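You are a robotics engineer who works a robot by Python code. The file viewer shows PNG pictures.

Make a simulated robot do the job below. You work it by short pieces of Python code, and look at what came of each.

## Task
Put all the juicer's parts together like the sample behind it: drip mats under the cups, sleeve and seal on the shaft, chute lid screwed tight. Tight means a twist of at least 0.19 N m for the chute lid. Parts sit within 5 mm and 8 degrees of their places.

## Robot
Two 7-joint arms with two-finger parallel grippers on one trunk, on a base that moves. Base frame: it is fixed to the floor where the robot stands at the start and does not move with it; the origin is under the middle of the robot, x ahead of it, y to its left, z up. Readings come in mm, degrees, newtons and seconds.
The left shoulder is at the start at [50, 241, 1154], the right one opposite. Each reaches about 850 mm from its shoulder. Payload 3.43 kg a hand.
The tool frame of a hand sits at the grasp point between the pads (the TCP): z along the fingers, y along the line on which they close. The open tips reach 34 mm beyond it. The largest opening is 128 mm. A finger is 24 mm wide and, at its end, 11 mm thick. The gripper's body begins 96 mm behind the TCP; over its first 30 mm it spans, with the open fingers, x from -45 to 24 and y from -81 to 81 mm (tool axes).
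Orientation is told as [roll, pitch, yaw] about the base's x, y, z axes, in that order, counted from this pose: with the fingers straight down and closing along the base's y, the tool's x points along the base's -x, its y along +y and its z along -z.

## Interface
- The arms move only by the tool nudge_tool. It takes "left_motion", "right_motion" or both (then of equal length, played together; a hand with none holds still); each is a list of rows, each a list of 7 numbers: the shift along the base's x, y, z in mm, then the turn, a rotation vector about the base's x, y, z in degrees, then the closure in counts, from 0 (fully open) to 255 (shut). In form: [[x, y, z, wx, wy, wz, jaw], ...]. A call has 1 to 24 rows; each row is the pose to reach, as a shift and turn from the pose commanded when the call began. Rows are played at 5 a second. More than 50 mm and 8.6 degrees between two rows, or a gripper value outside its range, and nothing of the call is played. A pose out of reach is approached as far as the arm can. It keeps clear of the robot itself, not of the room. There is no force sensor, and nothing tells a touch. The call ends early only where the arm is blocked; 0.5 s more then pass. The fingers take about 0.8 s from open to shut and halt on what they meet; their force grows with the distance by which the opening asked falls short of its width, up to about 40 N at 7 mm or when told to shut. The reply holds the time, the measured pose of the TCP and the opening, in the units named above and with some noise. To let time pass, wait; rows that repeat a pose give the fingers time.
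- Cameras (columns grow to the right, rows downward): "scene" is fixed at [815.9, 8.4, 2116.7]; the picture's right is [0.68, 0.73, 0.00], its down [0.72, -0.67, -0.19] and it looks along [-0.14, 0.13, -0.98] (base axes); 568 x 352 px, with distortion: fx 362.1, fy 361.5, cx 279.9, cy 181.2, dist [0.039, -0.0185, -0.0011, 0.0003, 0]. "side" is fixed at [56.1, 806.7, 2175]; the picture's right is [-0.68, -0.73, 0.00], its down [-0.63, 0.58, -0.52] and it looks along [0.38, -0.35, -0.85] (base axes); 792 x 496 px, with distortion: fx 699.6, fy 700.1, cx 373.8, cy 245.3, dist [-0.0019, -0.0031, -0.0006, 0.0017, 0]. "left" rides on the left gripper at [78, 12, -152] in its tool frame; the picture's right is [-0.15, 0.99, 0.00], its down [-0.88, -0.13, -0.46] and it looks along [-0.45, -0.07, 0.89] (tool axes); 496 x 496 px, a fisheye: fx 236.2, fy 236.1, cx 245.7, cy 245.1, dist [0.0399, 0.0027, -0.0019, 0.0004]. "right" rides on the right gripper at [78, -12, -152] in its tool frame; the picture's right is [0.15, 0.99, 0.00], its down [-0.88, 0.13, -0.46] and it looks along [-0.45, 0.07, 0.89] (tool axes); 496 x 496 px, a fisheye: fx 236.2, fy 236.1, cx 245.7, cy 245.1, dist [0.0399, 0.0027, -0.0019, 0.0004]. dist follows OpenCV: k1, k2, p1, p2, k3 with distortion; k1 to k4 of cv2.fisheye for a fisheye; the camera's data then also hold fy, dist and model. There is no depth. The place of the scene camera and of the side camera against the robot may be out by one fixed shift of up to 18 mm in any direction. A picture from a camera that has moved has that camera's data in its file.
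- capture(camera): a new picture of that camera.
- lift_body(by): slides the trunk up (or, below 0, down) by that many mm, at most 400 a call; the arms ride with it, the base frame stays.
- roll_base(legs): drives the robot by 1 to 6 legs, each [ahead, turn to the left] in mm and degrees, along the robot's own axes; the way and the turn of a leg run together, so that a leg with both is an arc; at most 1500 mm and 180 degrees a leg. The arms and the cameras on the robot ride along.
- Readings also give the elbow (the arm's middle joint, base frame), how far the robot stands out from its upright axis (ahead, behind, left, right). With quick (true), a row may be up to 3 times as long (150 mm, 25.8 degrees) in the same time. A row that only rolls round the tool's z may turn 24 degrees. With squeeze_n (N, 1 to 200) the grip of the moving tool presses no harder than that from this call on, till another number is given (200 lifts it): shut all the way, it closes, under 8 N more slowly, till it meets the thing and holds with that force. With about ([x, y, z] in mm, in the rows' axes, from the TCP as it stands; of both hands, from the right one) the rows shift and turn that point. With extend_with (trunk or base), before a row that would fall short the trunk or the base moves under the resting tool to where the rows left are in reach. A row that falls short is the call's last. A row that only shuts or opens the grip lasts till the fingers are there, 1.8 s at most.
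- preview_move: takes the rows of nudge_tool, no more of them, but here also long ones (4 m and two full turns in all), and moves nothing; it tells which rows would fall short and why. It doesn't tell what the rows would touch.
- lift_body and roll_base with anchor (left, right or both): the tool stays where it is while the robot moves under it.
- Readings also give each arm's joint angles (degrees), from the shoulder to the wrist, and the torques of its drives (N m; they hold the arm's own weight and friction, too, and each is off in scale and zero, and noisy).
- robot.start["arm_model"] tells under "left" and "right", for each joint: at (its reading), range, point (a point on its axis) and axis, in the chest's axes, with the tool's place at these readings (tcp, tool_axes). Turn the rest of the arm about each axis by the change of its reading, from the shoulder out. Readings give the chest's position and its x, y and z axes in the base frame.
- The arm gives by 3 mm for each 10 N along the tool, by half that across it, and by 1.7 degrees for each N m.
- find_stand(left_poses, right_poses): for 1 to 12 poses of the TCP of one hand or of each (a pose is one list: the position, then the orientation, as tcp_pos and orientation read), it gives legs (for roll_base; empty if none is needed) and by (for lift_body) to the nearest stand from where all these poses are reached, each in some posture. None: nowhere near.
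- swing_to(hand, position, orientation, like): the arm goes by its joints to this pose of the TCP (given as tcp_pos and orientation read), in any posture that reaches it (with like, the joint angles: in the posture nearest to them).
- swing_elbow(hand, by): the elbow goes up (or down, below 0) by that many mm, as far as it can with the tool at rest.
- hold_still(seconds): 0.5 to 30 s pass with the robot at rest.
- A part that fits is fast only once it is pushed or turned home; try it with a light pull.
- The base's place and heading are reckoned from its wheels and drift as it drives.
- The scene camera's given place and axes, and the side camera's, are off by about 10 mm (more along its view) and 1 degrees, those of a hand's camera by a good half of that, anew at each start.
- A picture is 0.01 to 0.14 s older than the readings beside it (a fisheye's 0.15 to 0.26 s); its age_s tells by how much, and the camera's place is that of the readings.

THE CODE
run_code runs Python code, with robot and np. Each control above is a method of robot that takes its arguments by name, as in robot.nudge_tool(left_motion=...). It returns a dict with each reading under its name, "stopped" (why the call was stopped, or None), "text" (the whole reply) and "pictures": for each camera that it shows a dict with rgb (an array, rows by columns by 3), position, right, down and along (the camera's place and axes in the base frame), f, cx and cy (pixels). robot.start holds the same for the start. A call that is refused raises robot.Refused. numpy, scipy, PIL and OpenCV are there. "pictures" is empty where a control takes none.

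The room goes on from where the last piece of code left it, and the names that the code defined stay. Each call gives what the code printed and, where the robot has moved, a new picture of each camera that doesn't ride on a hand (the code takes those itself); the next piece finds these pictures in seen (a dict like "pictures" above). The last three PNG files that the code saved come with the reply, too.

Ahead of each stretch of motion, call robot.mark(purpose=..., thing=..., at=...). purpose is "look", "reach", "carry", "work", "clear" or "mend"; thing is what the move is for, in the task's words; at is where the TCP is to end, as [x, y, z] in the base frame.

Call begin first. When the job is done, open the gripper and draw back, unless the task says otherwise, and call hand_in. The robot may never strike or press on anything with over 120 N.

Request:
begin()

```text
The code runs in /workdir/runs/start0.
clock: 0.0
left_tcp_pos: [335.9, 350.9, 1123.3]
left_orientation: [0.0, -0.1, 0.0]
left_opening: 128.0
left_joint angles: [-3.3, 121.7, 25.7, 113.2, -52.5, 94.8, -146.8]
left_joint torques: [5.87, 7.96, 4.52, -4.08, 0.02, 0.11, -0.05]
left_elbow: [79.0, 499.1, 1320.5]
right_tcp_pos: [304.6, 3.7, 1190.8]
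right_orientation: [0.0, 0.1, 0.0]
right_opening: 127.8
right_joint angles: [114.5, 7.5, -63.6, 93.7, -60.9, 115.2, -81.3]
right_joint torques: [11.64, 1.91, 5.06, -1.75, -0.06, 0.04, 0.01]
right_elbow: [328.2, -265.0, 1290.0]
trunk travel left (down, up): [-325.0, 76.0]
robot x, y, heading: [-0.0, 1.9, -0.1]
stands out: [391.0, 280.0, 575.0, 325.0]
chest position: [-0.5, -0.2, 1153.3]
chest axes: [[1.0, 0.0, 0.0], [0.0, 1.0, 0.0], [0.0, 0.0, 1.0]]
at 0 s; pictures: scene, side
```

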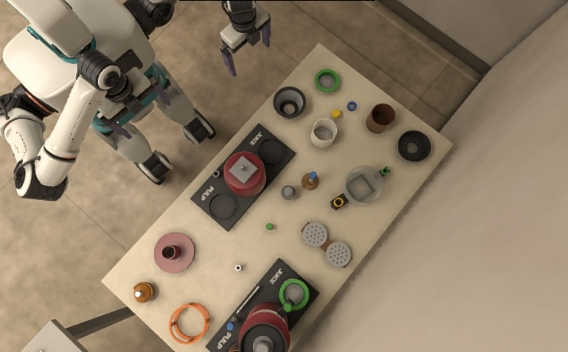

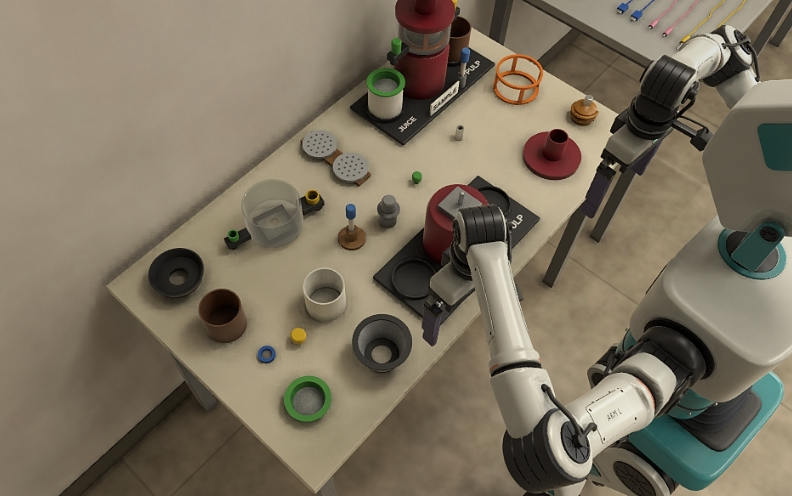

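```python
import numpy as np, cv2, json
from PIL import Image
print(robot.start.keys())
print({k:v for k,v in robot.start.items() if k not in('pictures','text','arm_model')})
print(robot.start['arm_model'])
P={}
for c in ['scene','side','left','right']:
    r=robot.capture(camera=c)
    P[c]=r['pictures'][c]
    print(c,{k:v for k,v in P[c].items() if k!='rgb'})
def save(img,name,s=1,crop=None):
    if crop is not None:
        x0,y0,x1,y1=crop; img=img[y0:y1,x0:x1]
    img=cv2.resize(np.ascontiguousarray(img),None,fx=s,fy=s,interpolation=cv2.INTER_CUBIC)
    Image.fromarray(img).save(name)
save(P['side']['rgb'],'side.png',2)
save(np.hstack([P['left']['rgb'],P['right']['rgb']]),'hands.png',2)
save(P['scene']['rgb'],'scene.png',3)
```

```text
dict_keys(['stopped', 'text', 'clock', 'left_tcp_pos', 'left_orientation', 'left_opening', 'left_joint angles', 'left_joint torques', 'left_elbow', 'right_tcp_pos', 'right_orientation', 'right_opening', 'right_joint angles', 'right_joint torques', 'right_elbow', 'trunk travel left (down, up)', 'robot x, y, heading', 'stands out', 'chest position', 'chest axes', 'pictures', 'arm_model'])
{'stopped': None, 'clock': 0.0, 'left_tcp_pos': [335.9, 350.9, 1123.3], 'left_orientation': [0.0, -0.1, 0.0], 'left_opening': 128.0, 'left_joint angles': [-3.3, 121.7, 25.7, 113.2, -52.5, 94.8, -146.8], 'left_joint torques': [5.87, 7.96, 4.52, -4.08, 0.02, 0.11, -0.05], 'left_elbow': [79.0, 499.1, 1320.5], 'right_tcp_pos': [304.6, 3.7, 1190.8], 'right_orientation': [0.0, 0.1, 0.0], 'right_opening': 127.8, 'right_joint angles': [114.5, 7.5, -63.6, 93.7, -60.9, 115.2, -81.3], 'right_joint torques': [11.64, 1.91, 5.06, -1.75, -0.06, 0.04, 0.01], 'right_elbow': [328.2, -265.0, 1290.0], 'trunk travel left (down, up)': [-325.0, 76.0], 'robot x, y, heading':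 [-0.0, 1.9, -0.1], 'stands out': [391.0, 280.0, 575.0, 325.0], 'chest position': [-0.5, -0.2, 1153.3], 'chest axes': [[1.0, 0.0, 0.0], [0.0, 1.0, 0.0], [0.0, 0.0, 1.0]]}
{'left': {'at': [-3.3, 121.65, 25.7, 113.21, -52.52, 94.84, -146.84], 'range': [[-66.0, 170.0], [-23.0, 147.0], [-147.0, 147.0], [2.0, 144.0], [-164.0, 164.0], [-115.0, 115.0], [-172.0, 172.0]], 'point': [[50.0, 176.8, 0.0], [50.0, 241.2, 0.0], [52.8, 320.3, 48.7], [77.8, 500.5, 168.7], [165.7, 462.1, 189.0], [335.9, 350.9, 206.2], [335.9, 350.9, 151.2]], 'axis': [[0.0, -1.0, 0.0], [0.9983, 0.0, -0.0575], [-0.0302, -0.8513, -0.5239], [0.3888, 0.4728, -0.7907], [-0.8344, 0.5447, -0.0846], [0.5466, 0.8374, 0.0], [-0.0001, 0.0001, 1.0]], 'slides': [False, False, False, False, False, False, False], 'tcp': [335.9, 350.9, -29.8], 'tool_axes': [[-1.0, -0.0004, -0.0001], [-0.0004, 1.0, -0.0001], [0.0001, -0.0001, -1.0]]}, 'right': {'at': [114.48, 7.45, -63.58, 93.73, -60.94, 115.16, -81.27], 'range': [[-66.0, 170.0], [-23.0, 147.0], [-147.0, 147.0], [2.0, 144.0], [-164.0, 164.0], [-115.0, 115.0], [-172.0, 172.0]], 'point': [[50.0, -176.7, 0.0], [50.0, -241.1, 0.0], [133.9, -253.2, 38.2], [328.2, -263.6, 136.4], [332.9, -179.2, 186.1], [304.9, 3.3, 272.8], [304.9, 3.3, 217.8]], 'axis': [[0.0, -1.0, 0.0], [0.4144, 0.0, -0.9101], [0.9024, -0.1297, 0.4109], [-0.4237, -0.4412, 0.7911], [-0.1373, 0.8946, 0.4253], [-0.9884, -0.1517, 0.0], [0.0, 0.0001, -1.0]], 'slides': [False, False, False, False, False, False, False], 'tcp': [304.9, 3.4, 36.8], 'tool_axes': [[-1.0, 0.0001, 0.0], [0.0001, 1.0, 0.0001], [0.0, 0.0001, -1.0]]}}
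scene {'position': array([ 815.9,    8.4, 2116.7]), 'right': array([0.6804, 0.7328, 0.    ]), 'down': array([ 0.719 , -0.6676, -0.1934]), 'along': array([-0.1417,  0.1316, -0.9811]), 'f': 362.1, 'cx': 279.9, 'cy': 181.2, 'fy': 361.5, 'dist': array([ 0.039 , -0.0185, -0.0011,  0.0003,  0.    ]), 'model': 'radial', 'age_s': 0.072}
side {'position': array([  56.1,  806.7, 2175. ]), 'right': array([-0.6812, -0.7321,  0.    ]), 'down': array([-0.6259,  0.5824, -0.5187]), 'along': array([ 0.3797, -0.3533, -0.855 ]), 'f': 699.6, 'cx': 373.8, 'cy': 245.3, 'fy': 700.1, 'dist': array([-0.0019, -0.0031, -0.0006,  0.0017,  0.    ]), 'model': 'radial', 'age_s': 0.07}
left {'position': array([ 259.7,  361.1, 1274.8]), 'right': array([0.1453, 0.9894, 0.001 ]), 'down': array([ 0.881 , -0.1299,  0.4549]), 'along': array([ 0.4503, -0.0652, -0.8906]), 'f': 236.2, 'cx': 245.7, 'cy': 245.1, 'fy': 236.1, 'dist': array([ 0.0399,  0.0027, -0.0019,  0.0004]), 'model': 'fisheye', 'age_s': 0.188}
right {'position': array([ 227.5,   -7.3, 1342.5]), 'right': array([-1.459e-01,  9.893e-01,  9.000e-04]), 'down': array([0.8803, 0.1294, 0.4563]), 'along': array([ 0.4513,  0.0674, -0.8898]), 'f': 236.2, 'cx': 245.7, 'cy': 245.1, 'fy': 236.1, 'dist': array([ 0.0399,  0.0027, -0.0019,  0.0004]), 'model': 'fisheye', 'age_s': 0.232}
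at 0 s; pictures: side.png, hands.png, scene.png
```

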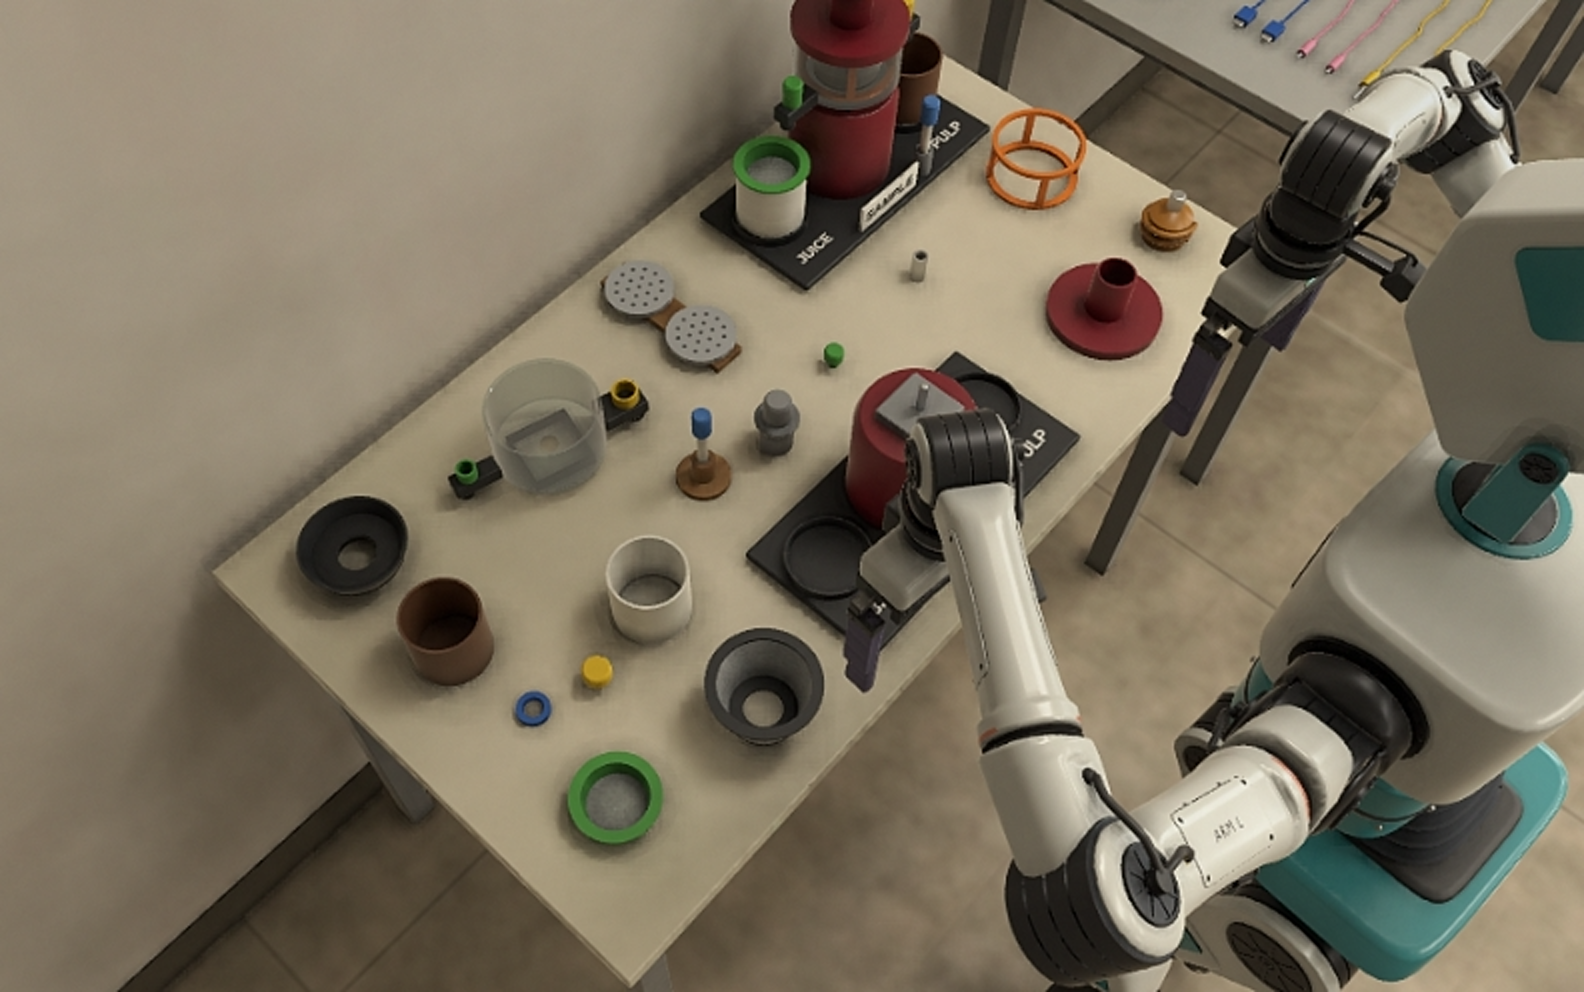

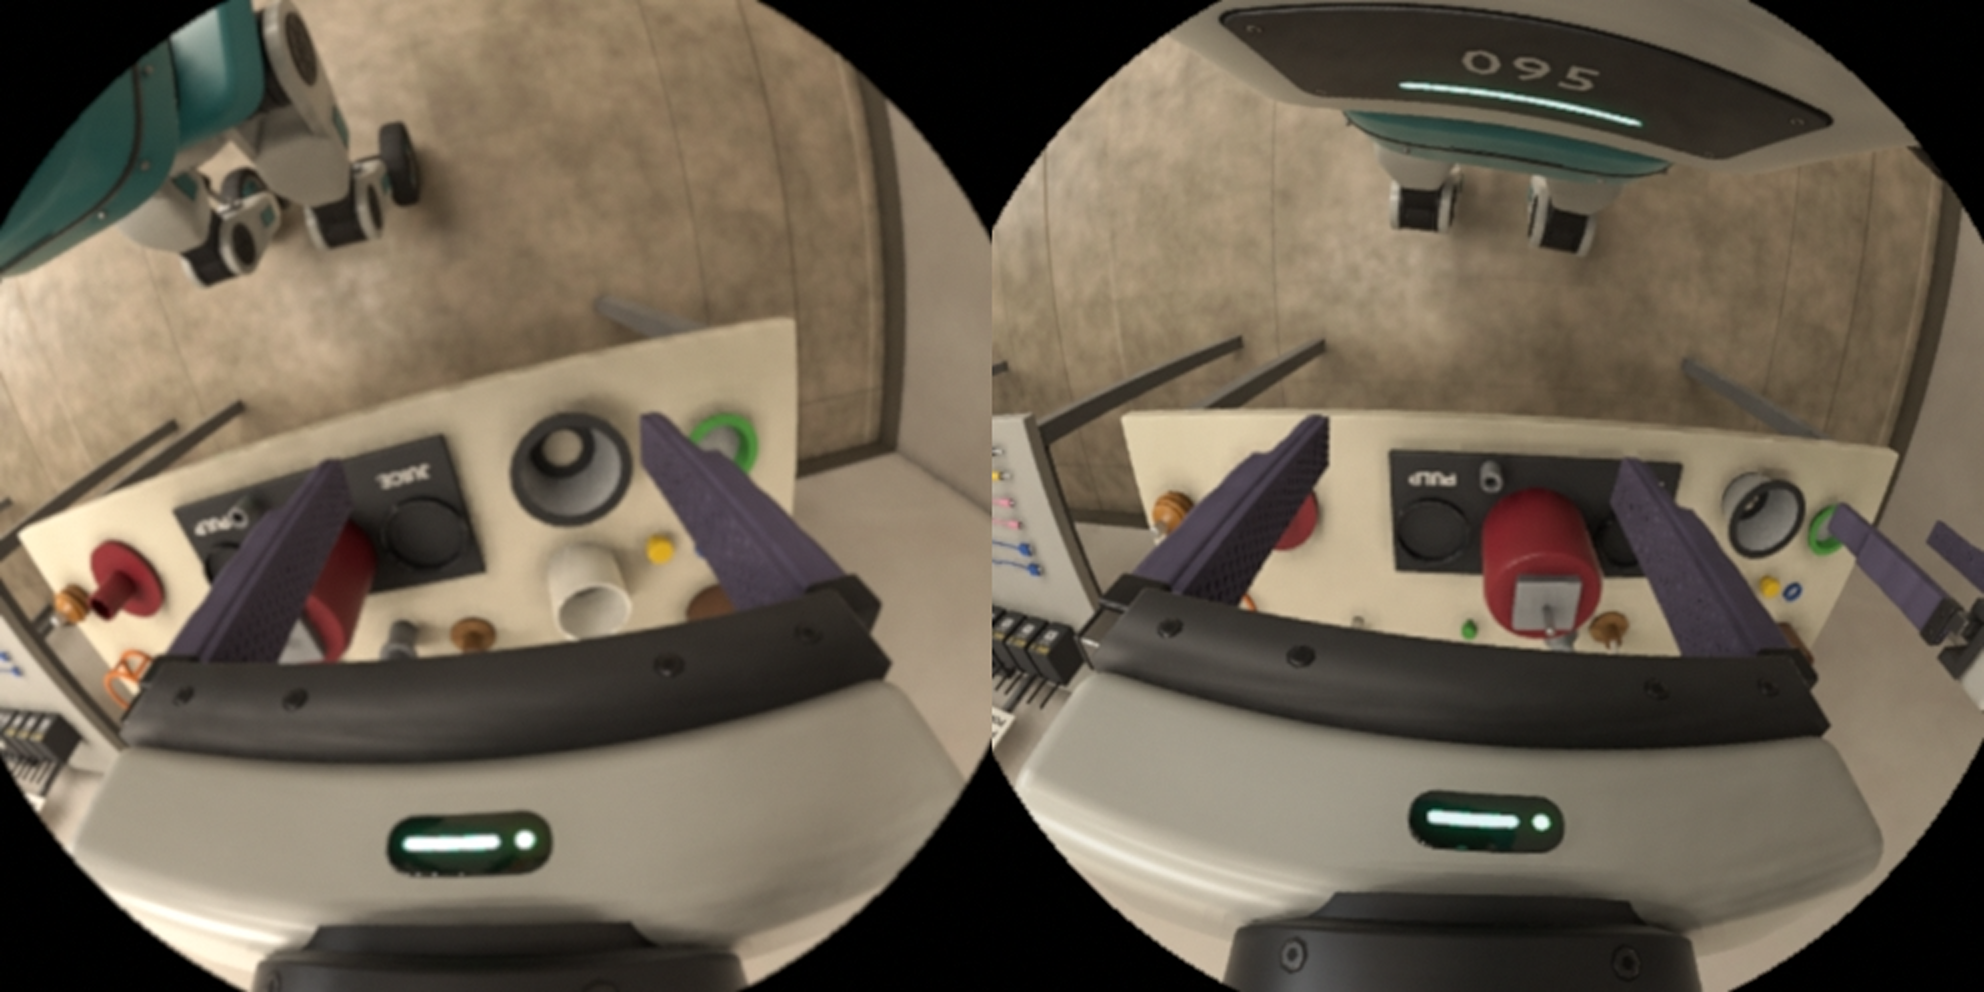

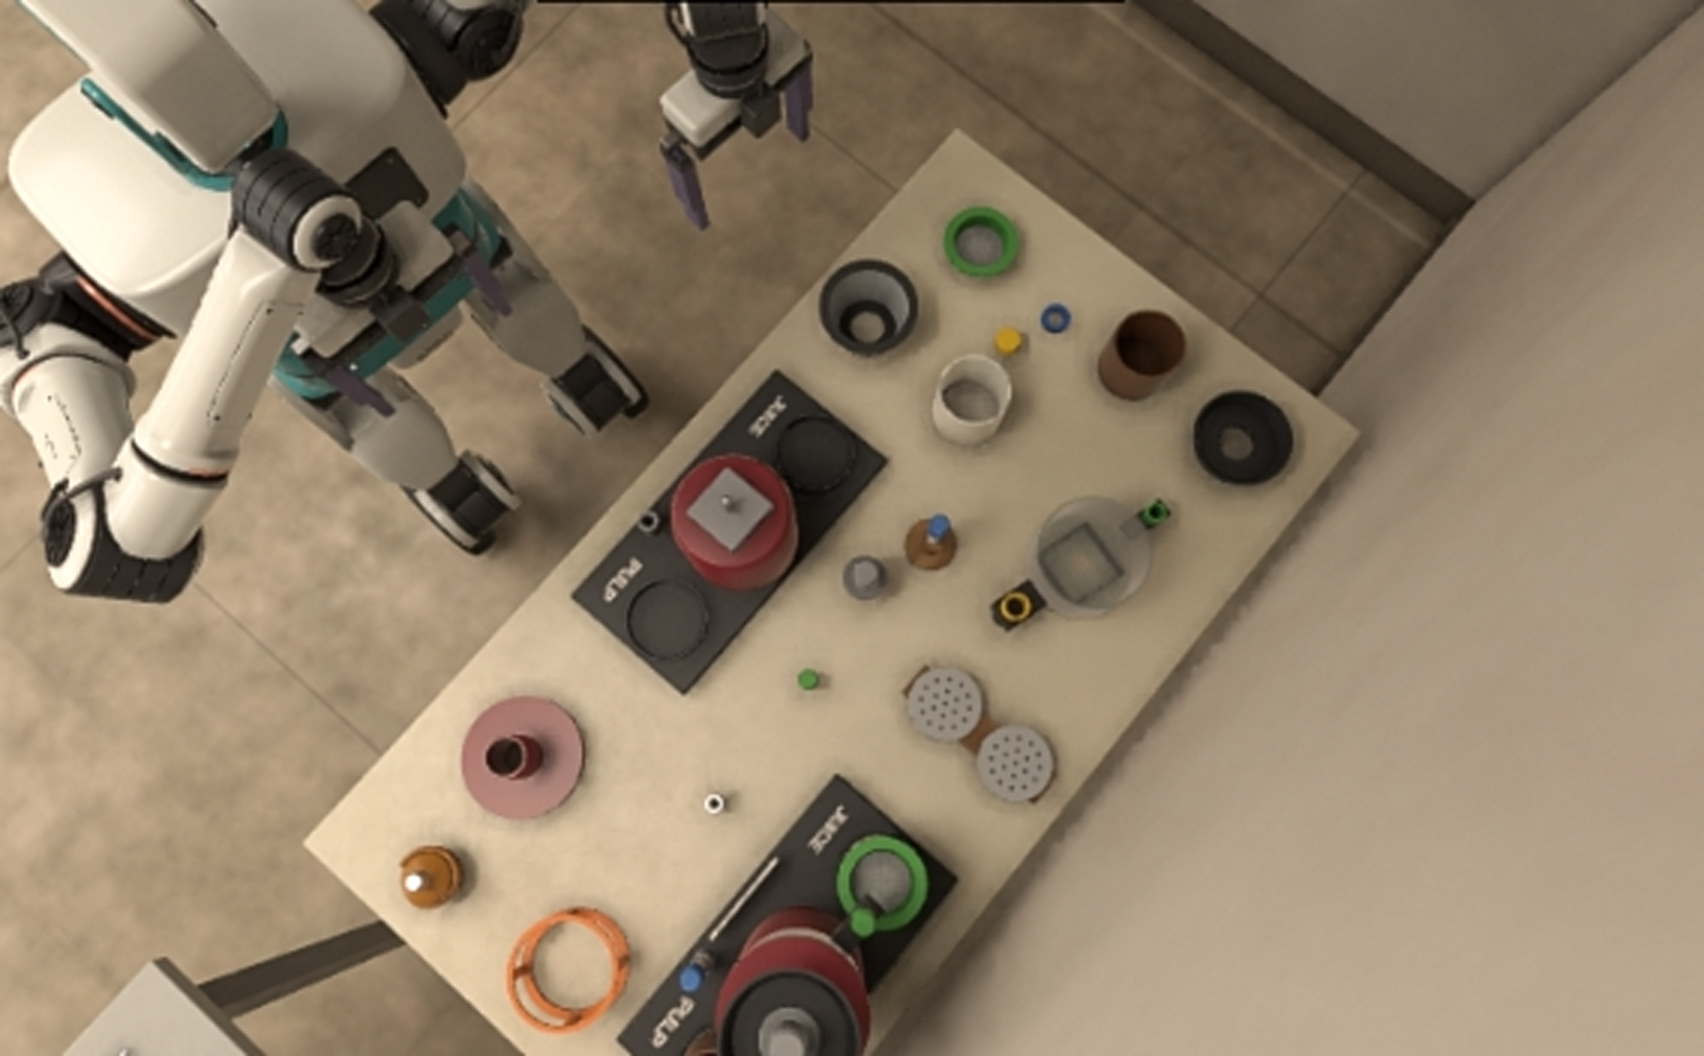

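```python
def avg(c,n=8):
    acc=None
    for i in range(n):
        p=robot.capture(camera=c)['pictures'][c]
        acc=p['rgb'].astype(np.float32) if acc is None else acc+p['rgb']
    p=dict(p); p['rgb']=np.clip(acc/n+0.5,0,255).astype(np.uint8); return p
import time
t=time.time()
S0={c:avg(c,12) for c in ['scene','side','left','right']}
print(time.time()-t)
def gam(img,g=0.7): return (255*(img/255.)**g).astype(np.uint8)
save(gam(S0['side']['rgb']),'a.png',7,(340,0,560,160))
save(gam(S0['scene']['rgb']),'b.png',8,(150,240,340,352))
save(gam(S0['side']['rgb']),'c.png',6,(200,110,480,280))
print(robot.capture(camera='side')['text'])
```

```text
28.869412899017334
taken
at 0 s; pictures: a.png, b.png, c.png
```

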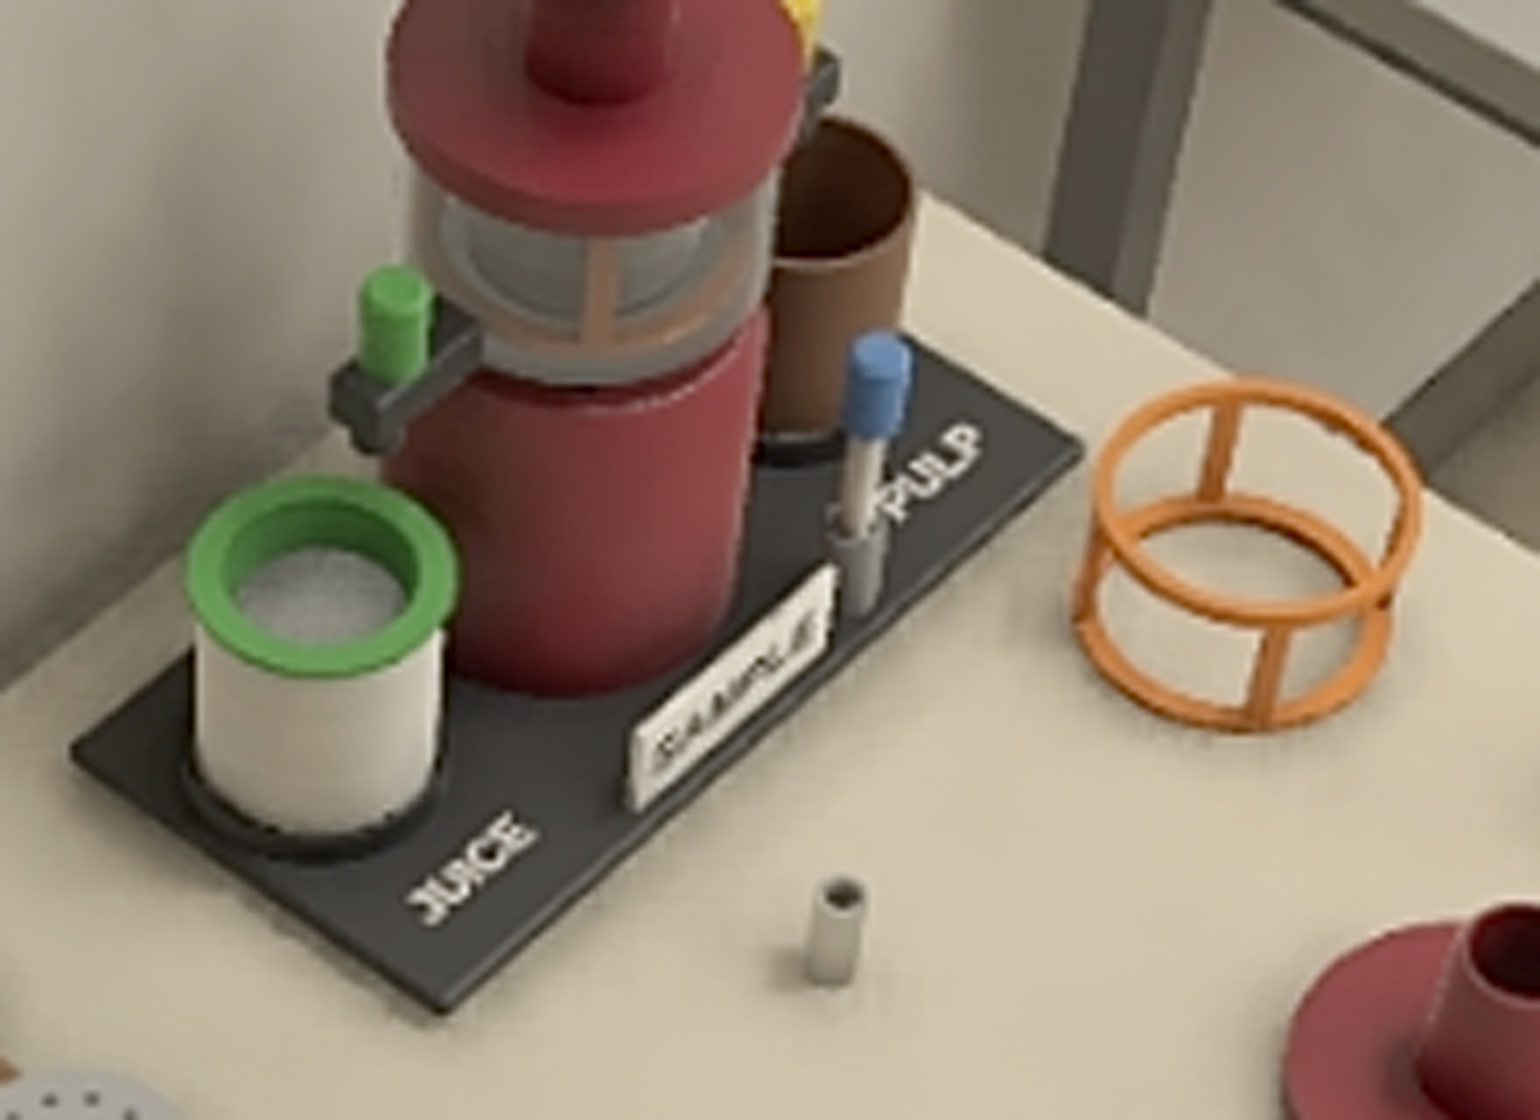

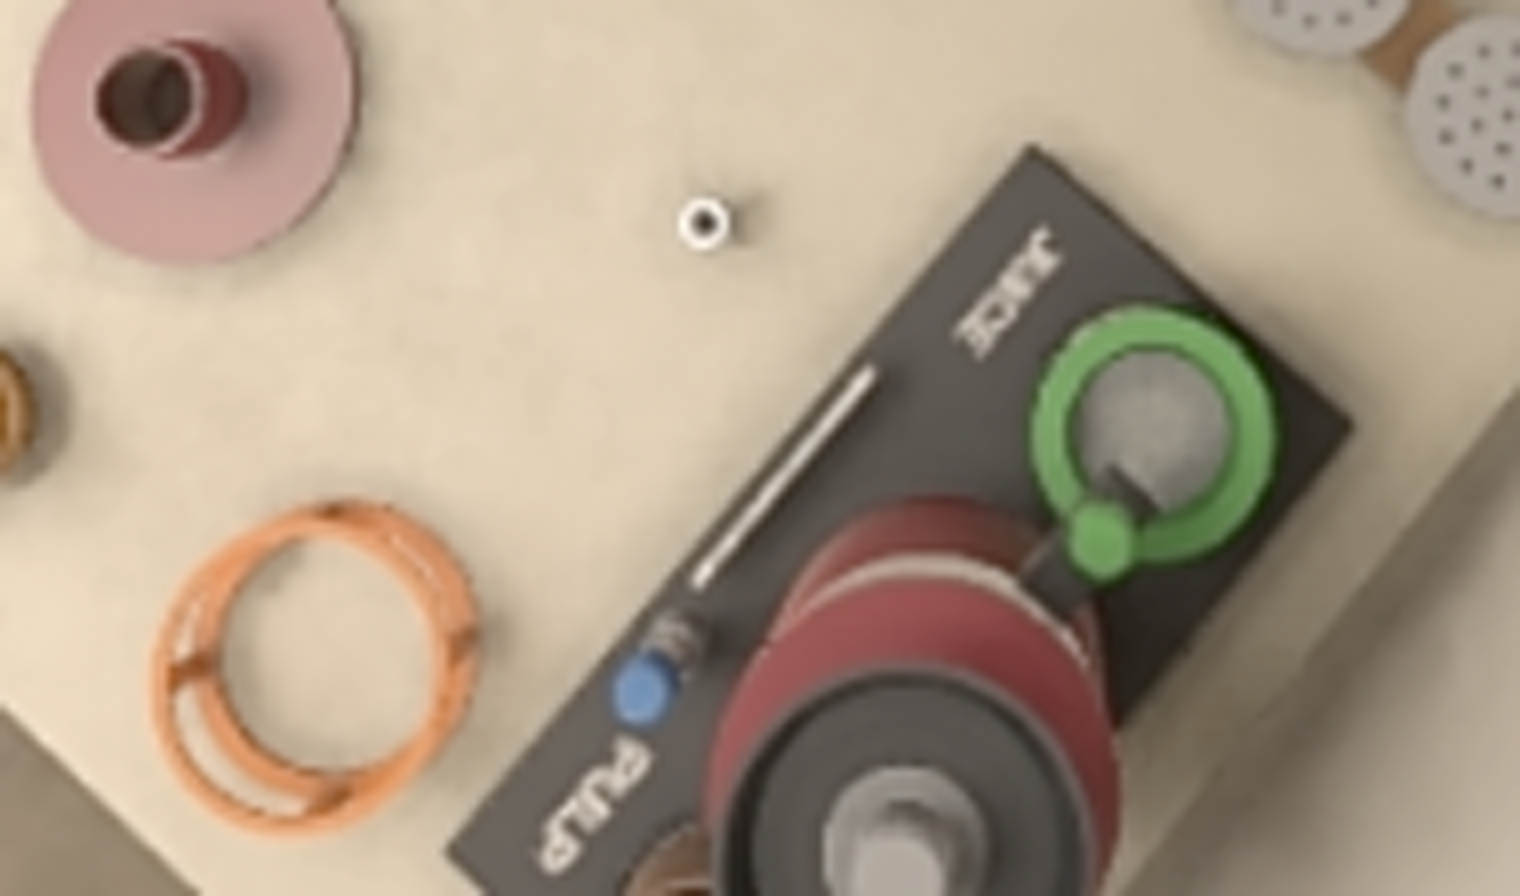

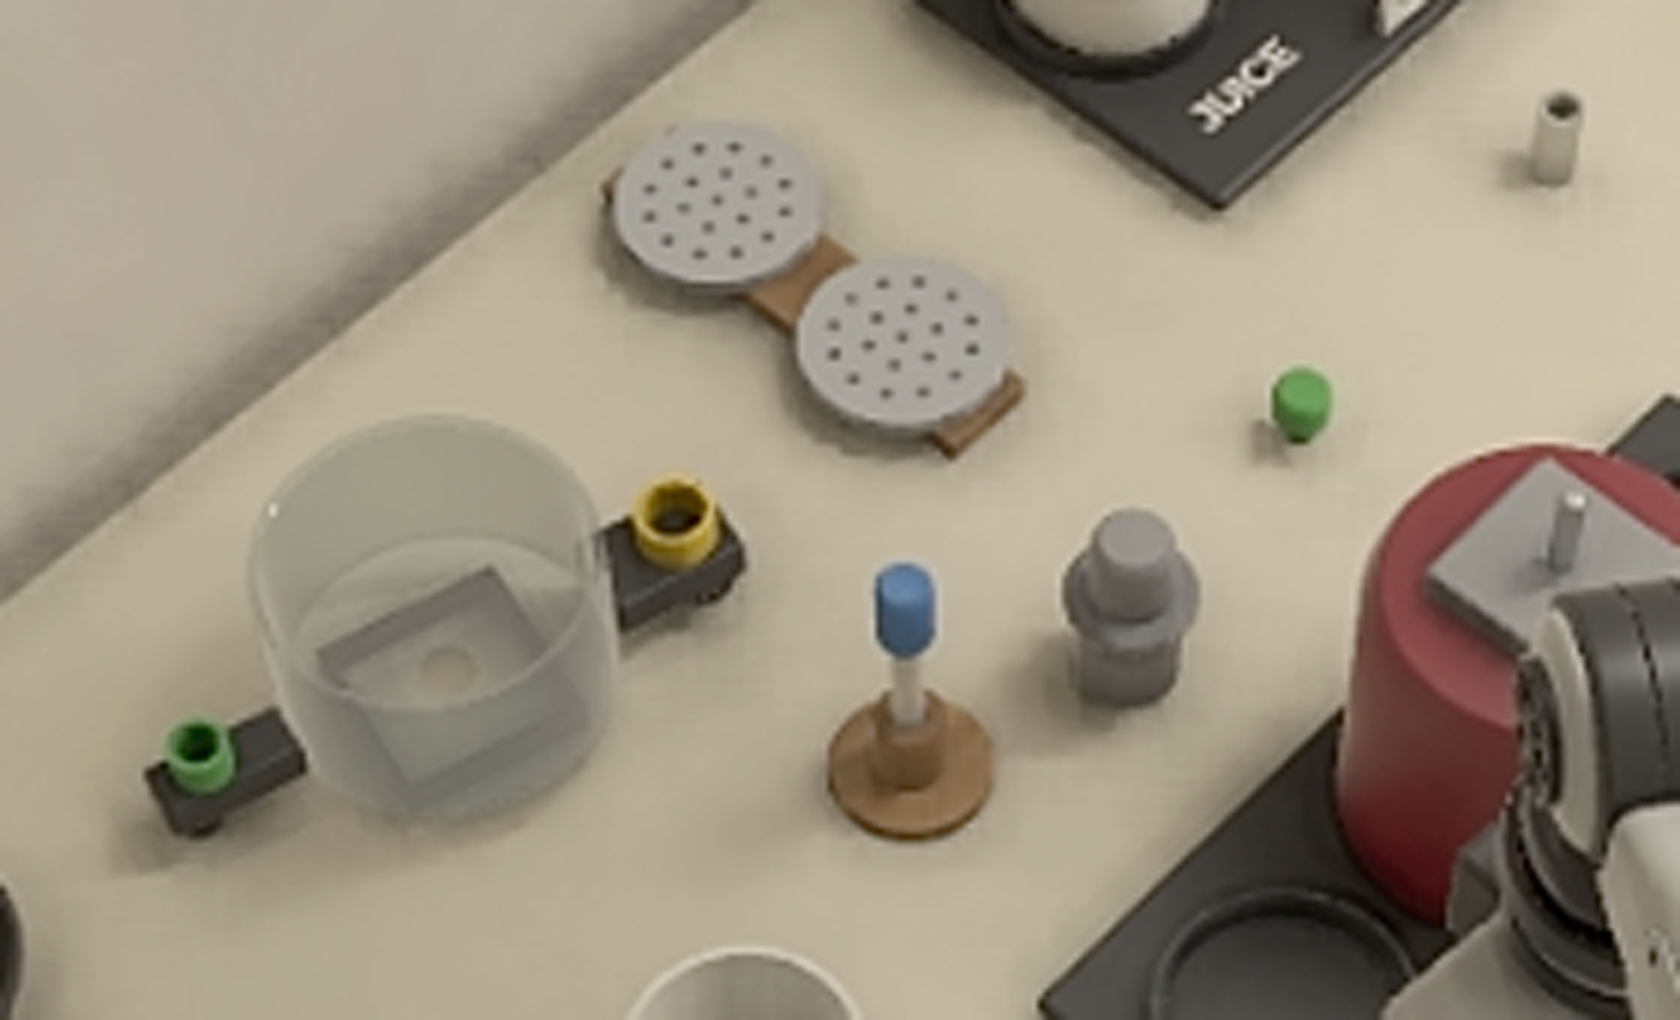

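```python
save(gam(S0['side']['rgb']),'a.png',6,(135,235,425,435))
save(gam(S0['side']['rgb']),'b.png',9,(480,45,620,190))
save(gam(S0['scene']['rgb']),'c.png',7,(180,55,440,240))
```

```text
at 0 s; pictures: a.png, b.png, c.png
```

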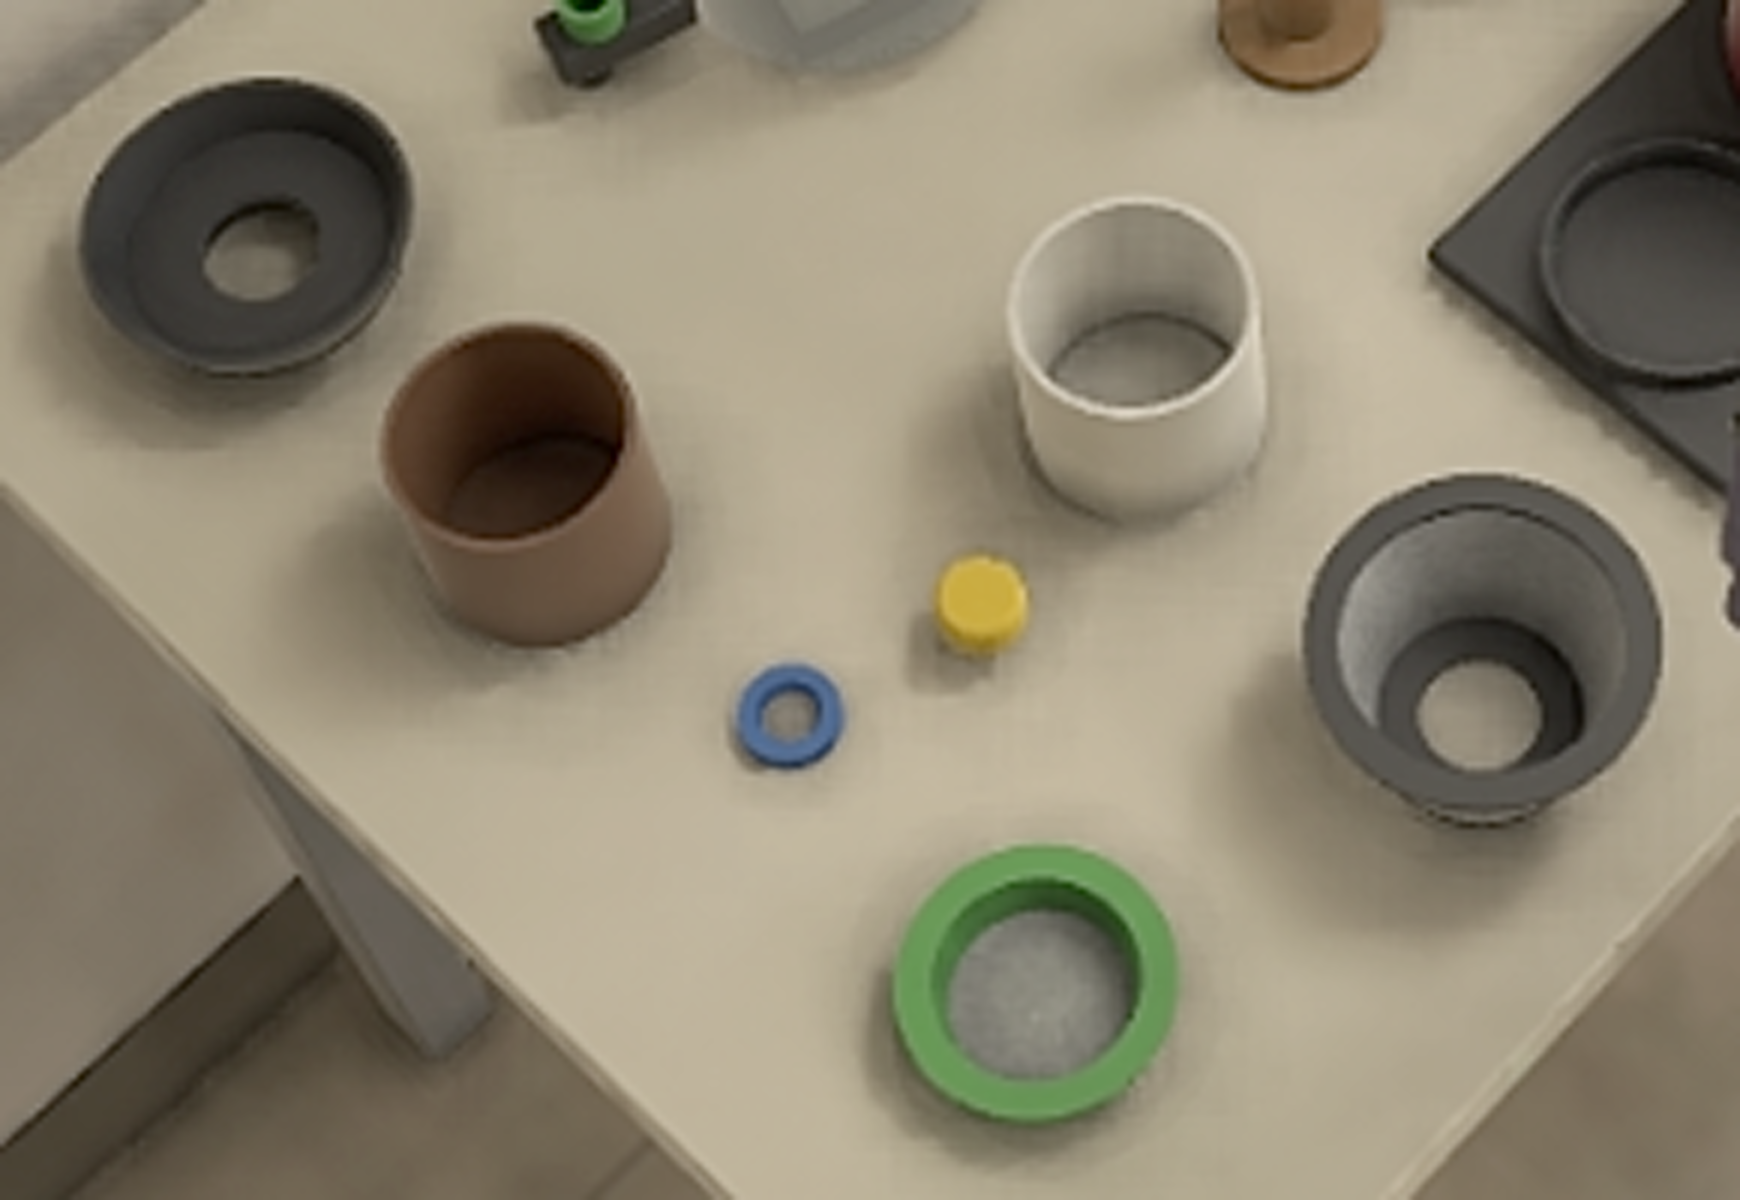

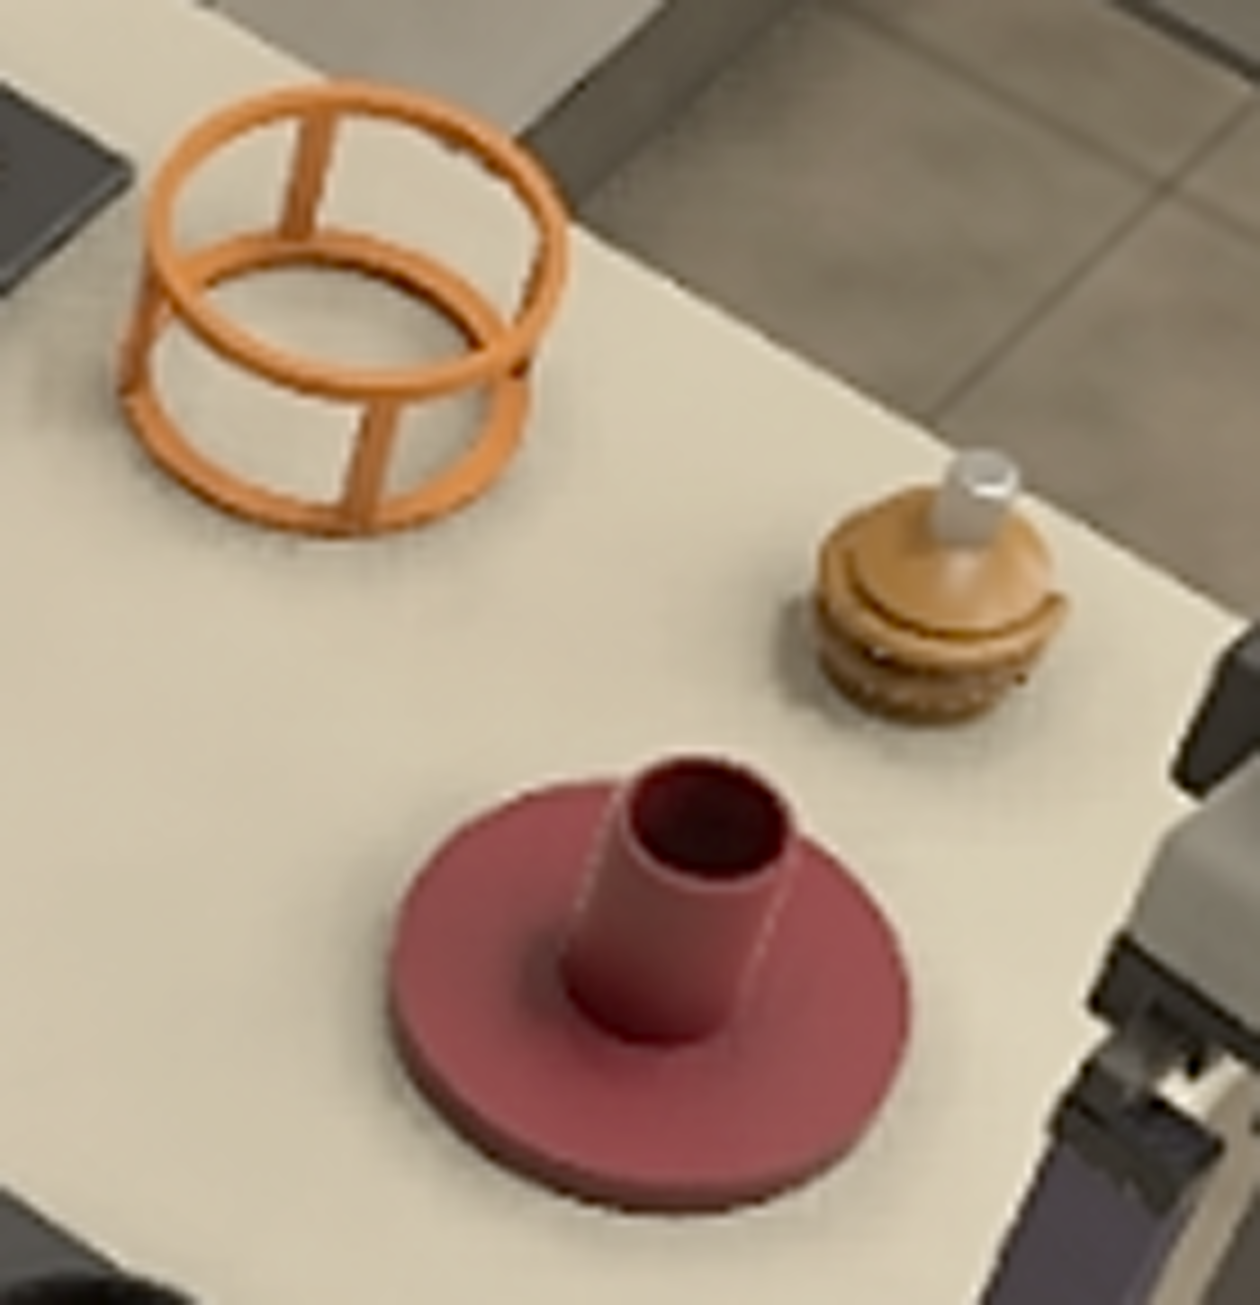

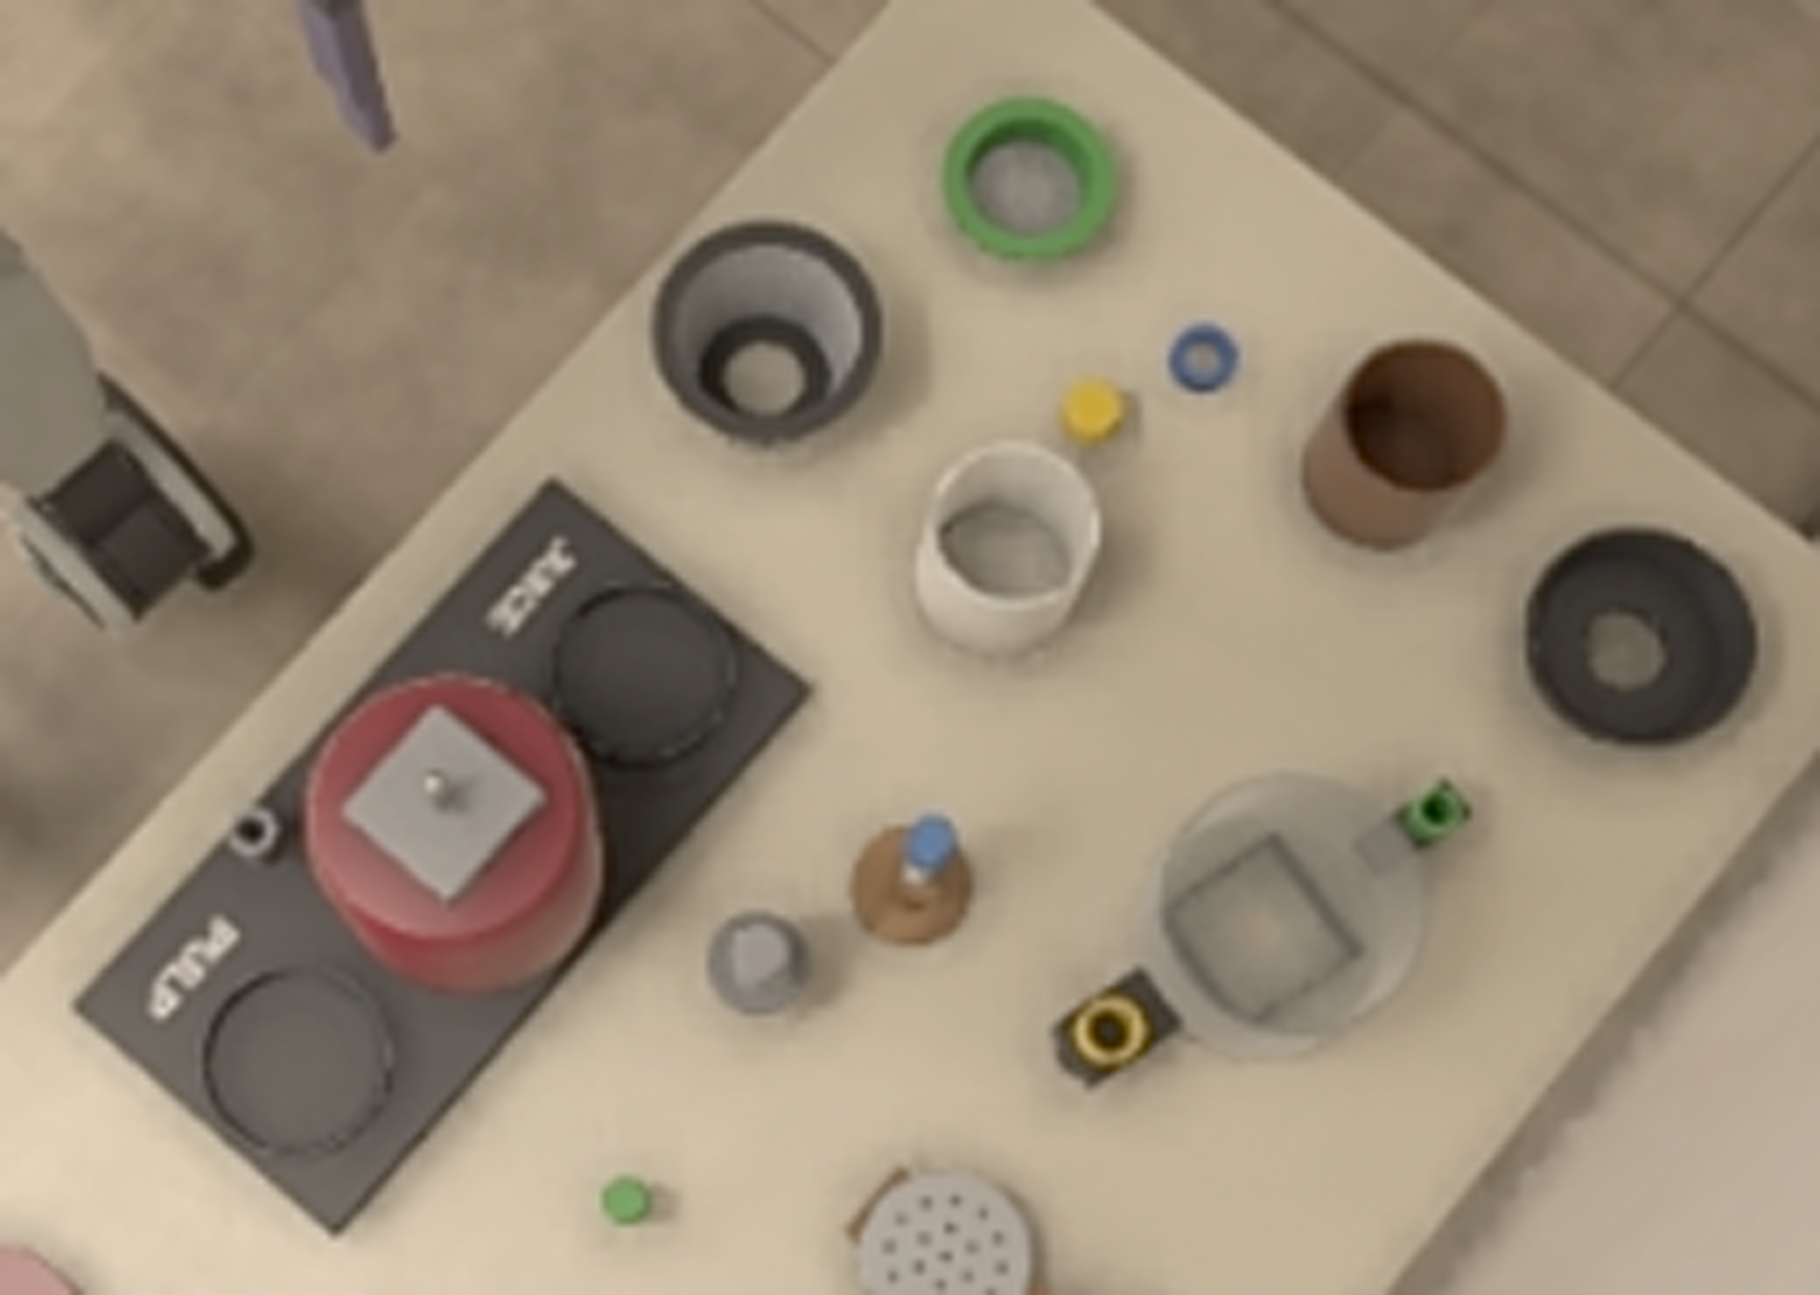

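```python
from scipy.spatial.transform import Rotation as Rot
from scipy.optimize import least_squares
def camR(p):
    R=np.array([p['right'],p['down'],p['along']],float)
    u,s,vt=np.linalg.svd(R); return u@vt
def proj(p,X):
    X=np.atleast_2d(np.array(X,float)); c=(X-np.array(p['position']))@camR(p).T
    d=p['dist']
    if p['model']=='fisheye':
        r=np.hypot(c[:,0],c[:,1])+1e-12; th=np.arctan2(r,c[:,2])
        td=th*(1+d[0]*th**2+d[1]*th**4+d[2]*th**6+d[3]*th**8)
        x=c[:,0]/r*td; y=c[:,1]/r*td
    else:
        a=c[:,0]/c[:,2]; b=c[:,1]/c[:,2]; r2=a*a+b*b
        k=1+d[0]*r2+d[1]*r2**2+d[4]*r2**3
        x=a*k+2*d[2]*a*b+d[3]*(r2+2*a*a); y=b*k+d[2]*(r2+2*b*b)+2*d[3]*a*b
    return np.stack([p['f']*x+p['cx'],p['fy']*y+p['cy']],1)
def ray(p,uv):
    uv=np.atleast_2d(np.array(uv,float)); x=(uv[:,0]-p['cx'])/p['f']; y=(uv[:,1]-p['cy'])/p['fy']; d=p['dist']
    if p['model']=='fisheye':
        td=np.hypot(x,y)+1e-12; th=td.copy()
        for i in range(20): th=td/(1+d[0]*th**2+d[1]*th**4+d[2]*th**6+d[3]*th**8)
        c=np.stack([x/td*np.sin(th),y/td*np.sin(th),np.cos(th)],1)
    else:
        a,b=x.copy(),y.copy()
        for i in range(20):
            r2=a*a+b*b;k=1+d[0]*r2+d[1]*r2**2+d[4]*r2**3
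            a=(x-2*d[2]*a*b-d[3]*(r2+2*a*a))/k; b=(y-d[2]*(r2+2*b*b)-2*d[3]*a*b)/k
        c=np.stack([a,b,np.ones_like(a)],1); c/=np.linalg.norm(c,axis=1)[:,None]
    return c@camR(p)
def onz(p,uv,z):
    r=ray(p,uv); o=np.array(p['position']); return o+r*((z-o[2])/r[:,2])[:,None]
def tri(obs):
    A=np.zeros((3,3));b=np.zeros(3)
    for p,uv in obs:
        r=ray(p,uv)[0];M=np.eye(3)-np.outer(r,r);A+=M;b+=M@np.array(p['position'])
    X=np.linalg.solve(A,b)
    return X,[np.round(proj(p,X)[0]-uv,1) for p,uv in obs]
def un(u,v,s,x0=0,y0=0): return np.array([(u+.5)/s-.5+x0,(v+.5)/s-.5+y0])
# name: scene (3x), side(2x)
pts={'tab_nl':((958,128),(630,980)),'tab_fl':((1360,432),(214,572)),
'tray_fl':((888,461),(747,555)),'tray_fr':((684,693),(956,352)),'tray_nr':((571,596),(1080,437)),
'stray_nl':((837,774),(806,287)),'stray_fl':((958,879),(701,214)),'stray_nr':((618,1040),(990,128)),
'shaft':((726,500),(924,386)),'sleeve':((714,803),(920,256)),'gplug':((808,679),(834,351)),'yplug':((1008,341),(597,669)),
'seal':((1056,318),(533,707)),'sieve':((982,242),(615,797)),'strainer':((868,305),(764,684)),'wcup':((975,388),(648,572)),
'bcup':((1151,342),(441,616)),'hopper':((1243,437),(352,545)),'brush':((939,524),(702,415)),'pusher':((864,574),(778,400)),
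'gsp':((1157,512),(465,467)),'ysp':((1015,606),(625,391)),'mat1':((944,703),(701,333)),'mat2':((1016,762),(639,287)),
'lid':((505,757),(1117,272)),'auger':((413,883),(1178,196)),'cage':((563,974),(1039,143)),'sbrush':((691,978),(931,102)),'sgplug':((863,922),(793,82))}
for k,(a,b) in pts.items():
    X,e=tri([(S0['scene'],un(*a,3)),(S0['side'],un(*b,2))]); print(k,np.round(X,1),e)
```

```text
tab_nl [333.3 683.2 817.8] [array([ 3.2, -0. ]), array([6.7, 0.4])]
tab_fl [963.  743.  836.8] [array([ 2.1, -0.1]), array([3.2, 0.8])]
tray_fl [594.7 300.3 820.1] [array([1.4, 0.1]), array([2.3, 0.1])]
tray_fr [633.4 -75.5 812.4] [array([0.2, 0. ]), array([ 0.4, -0. ])]
tray_nr [452.2 -97.5 804.4] [array([0.9, 0.1]), array([ 1.4, -0.1])]
stray_nl [825.7  -7.  820.8] [array([-0.1, -0. ]), array([-0.1, -0. ])]
stray_fl [1002.8   12.7  826. ] [array([-0.9, -0.1]), array([-1.2, -0.2])]
stray_nr [ 868.3 -390.2  801.7] [array([-1.8, -0. ]), array([-2.2,  0.2])]
shaft [ 541.6  104.1 1007.3] [array([1.2, 0.1]), array([ 1.9, -0.1])]
sleeve [ 753.3 -131.9  841.4] [array([-0.3, -0. ]), array([-0.4,  0. ])]
gplug [723.7  43.6 834.4] [array([0.4, 0. ]), array([0.6, 0. ])]
yplug [590.1 511.9 843.5] [array([ 2.3, -0. ]), array([4. , 0.4])]
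seal [607.3 583.7 829.1] [array([ 2.5, -0.1]), array([4.5, 0.5])]
sieve [473.5 584.1 837.7] [array([ 2.7, -0. ]), array([5.2, 0.4])]
strainer [449.2 406.7 879.1] [array([2.6, 0.1]), array([4.6, 0.2])]
wcup [615.  418.3 903. ] [array([1.9, 0. ]), array([3.2, 0.3])]
bcup [715.6 605.7 909.8] [array([ 1.9, -0.1]), array([3.1, 0.5])]
hopper [869.5 619.1 869.2] [array([ 1.9, -0.1]), array([2.9, 0.6])]
brush [705.5 264.7 938.8] [array([1.1, 0. ]), array([1.7, 0.2])]
pusher [685.4 170.8 896.4] [array([1.1, 0.1]), array([1.6, 0.1])]
gsp [862.5 474.4 877.7] [array([1.3, 0. ]), array([2. , 0.4])]
ysp [828.1 276.5 867.5] [array([0.9, 0. ]), array([1.3, 0.2])]
mat1 [852.4 141.3 833.3] [array([0.4, 0. ]), array([0.6, 0.1])]
mat2 [955.5 153.4 838.3] [array([-0.2, -0. ]), array([-0.2, -0. ])]
lid [ 558.3 -265.7  872.1] [array([-0.1, -0. ]), array([-0.1,  0. ])]
auger [ 591.4 -430.2  856.7] [array([-0.4,  0. ]), array([-0.5,  0.1])]
cage [ 775.5 -373.8  852.4] [array([-1.2, -0. ]), array([-1.5,  0.2])]
sbrush [ 870.  -256.5  933.4] [array([-1.3, -0.1]), array([-1.6,  0.1])]
sgplug [ 939.7  -82.  1028.7] [array([-1.1, -0.1]), array([-1.4, -0.1])]
at 0 s; pictures: none, as the robot has not moved
```

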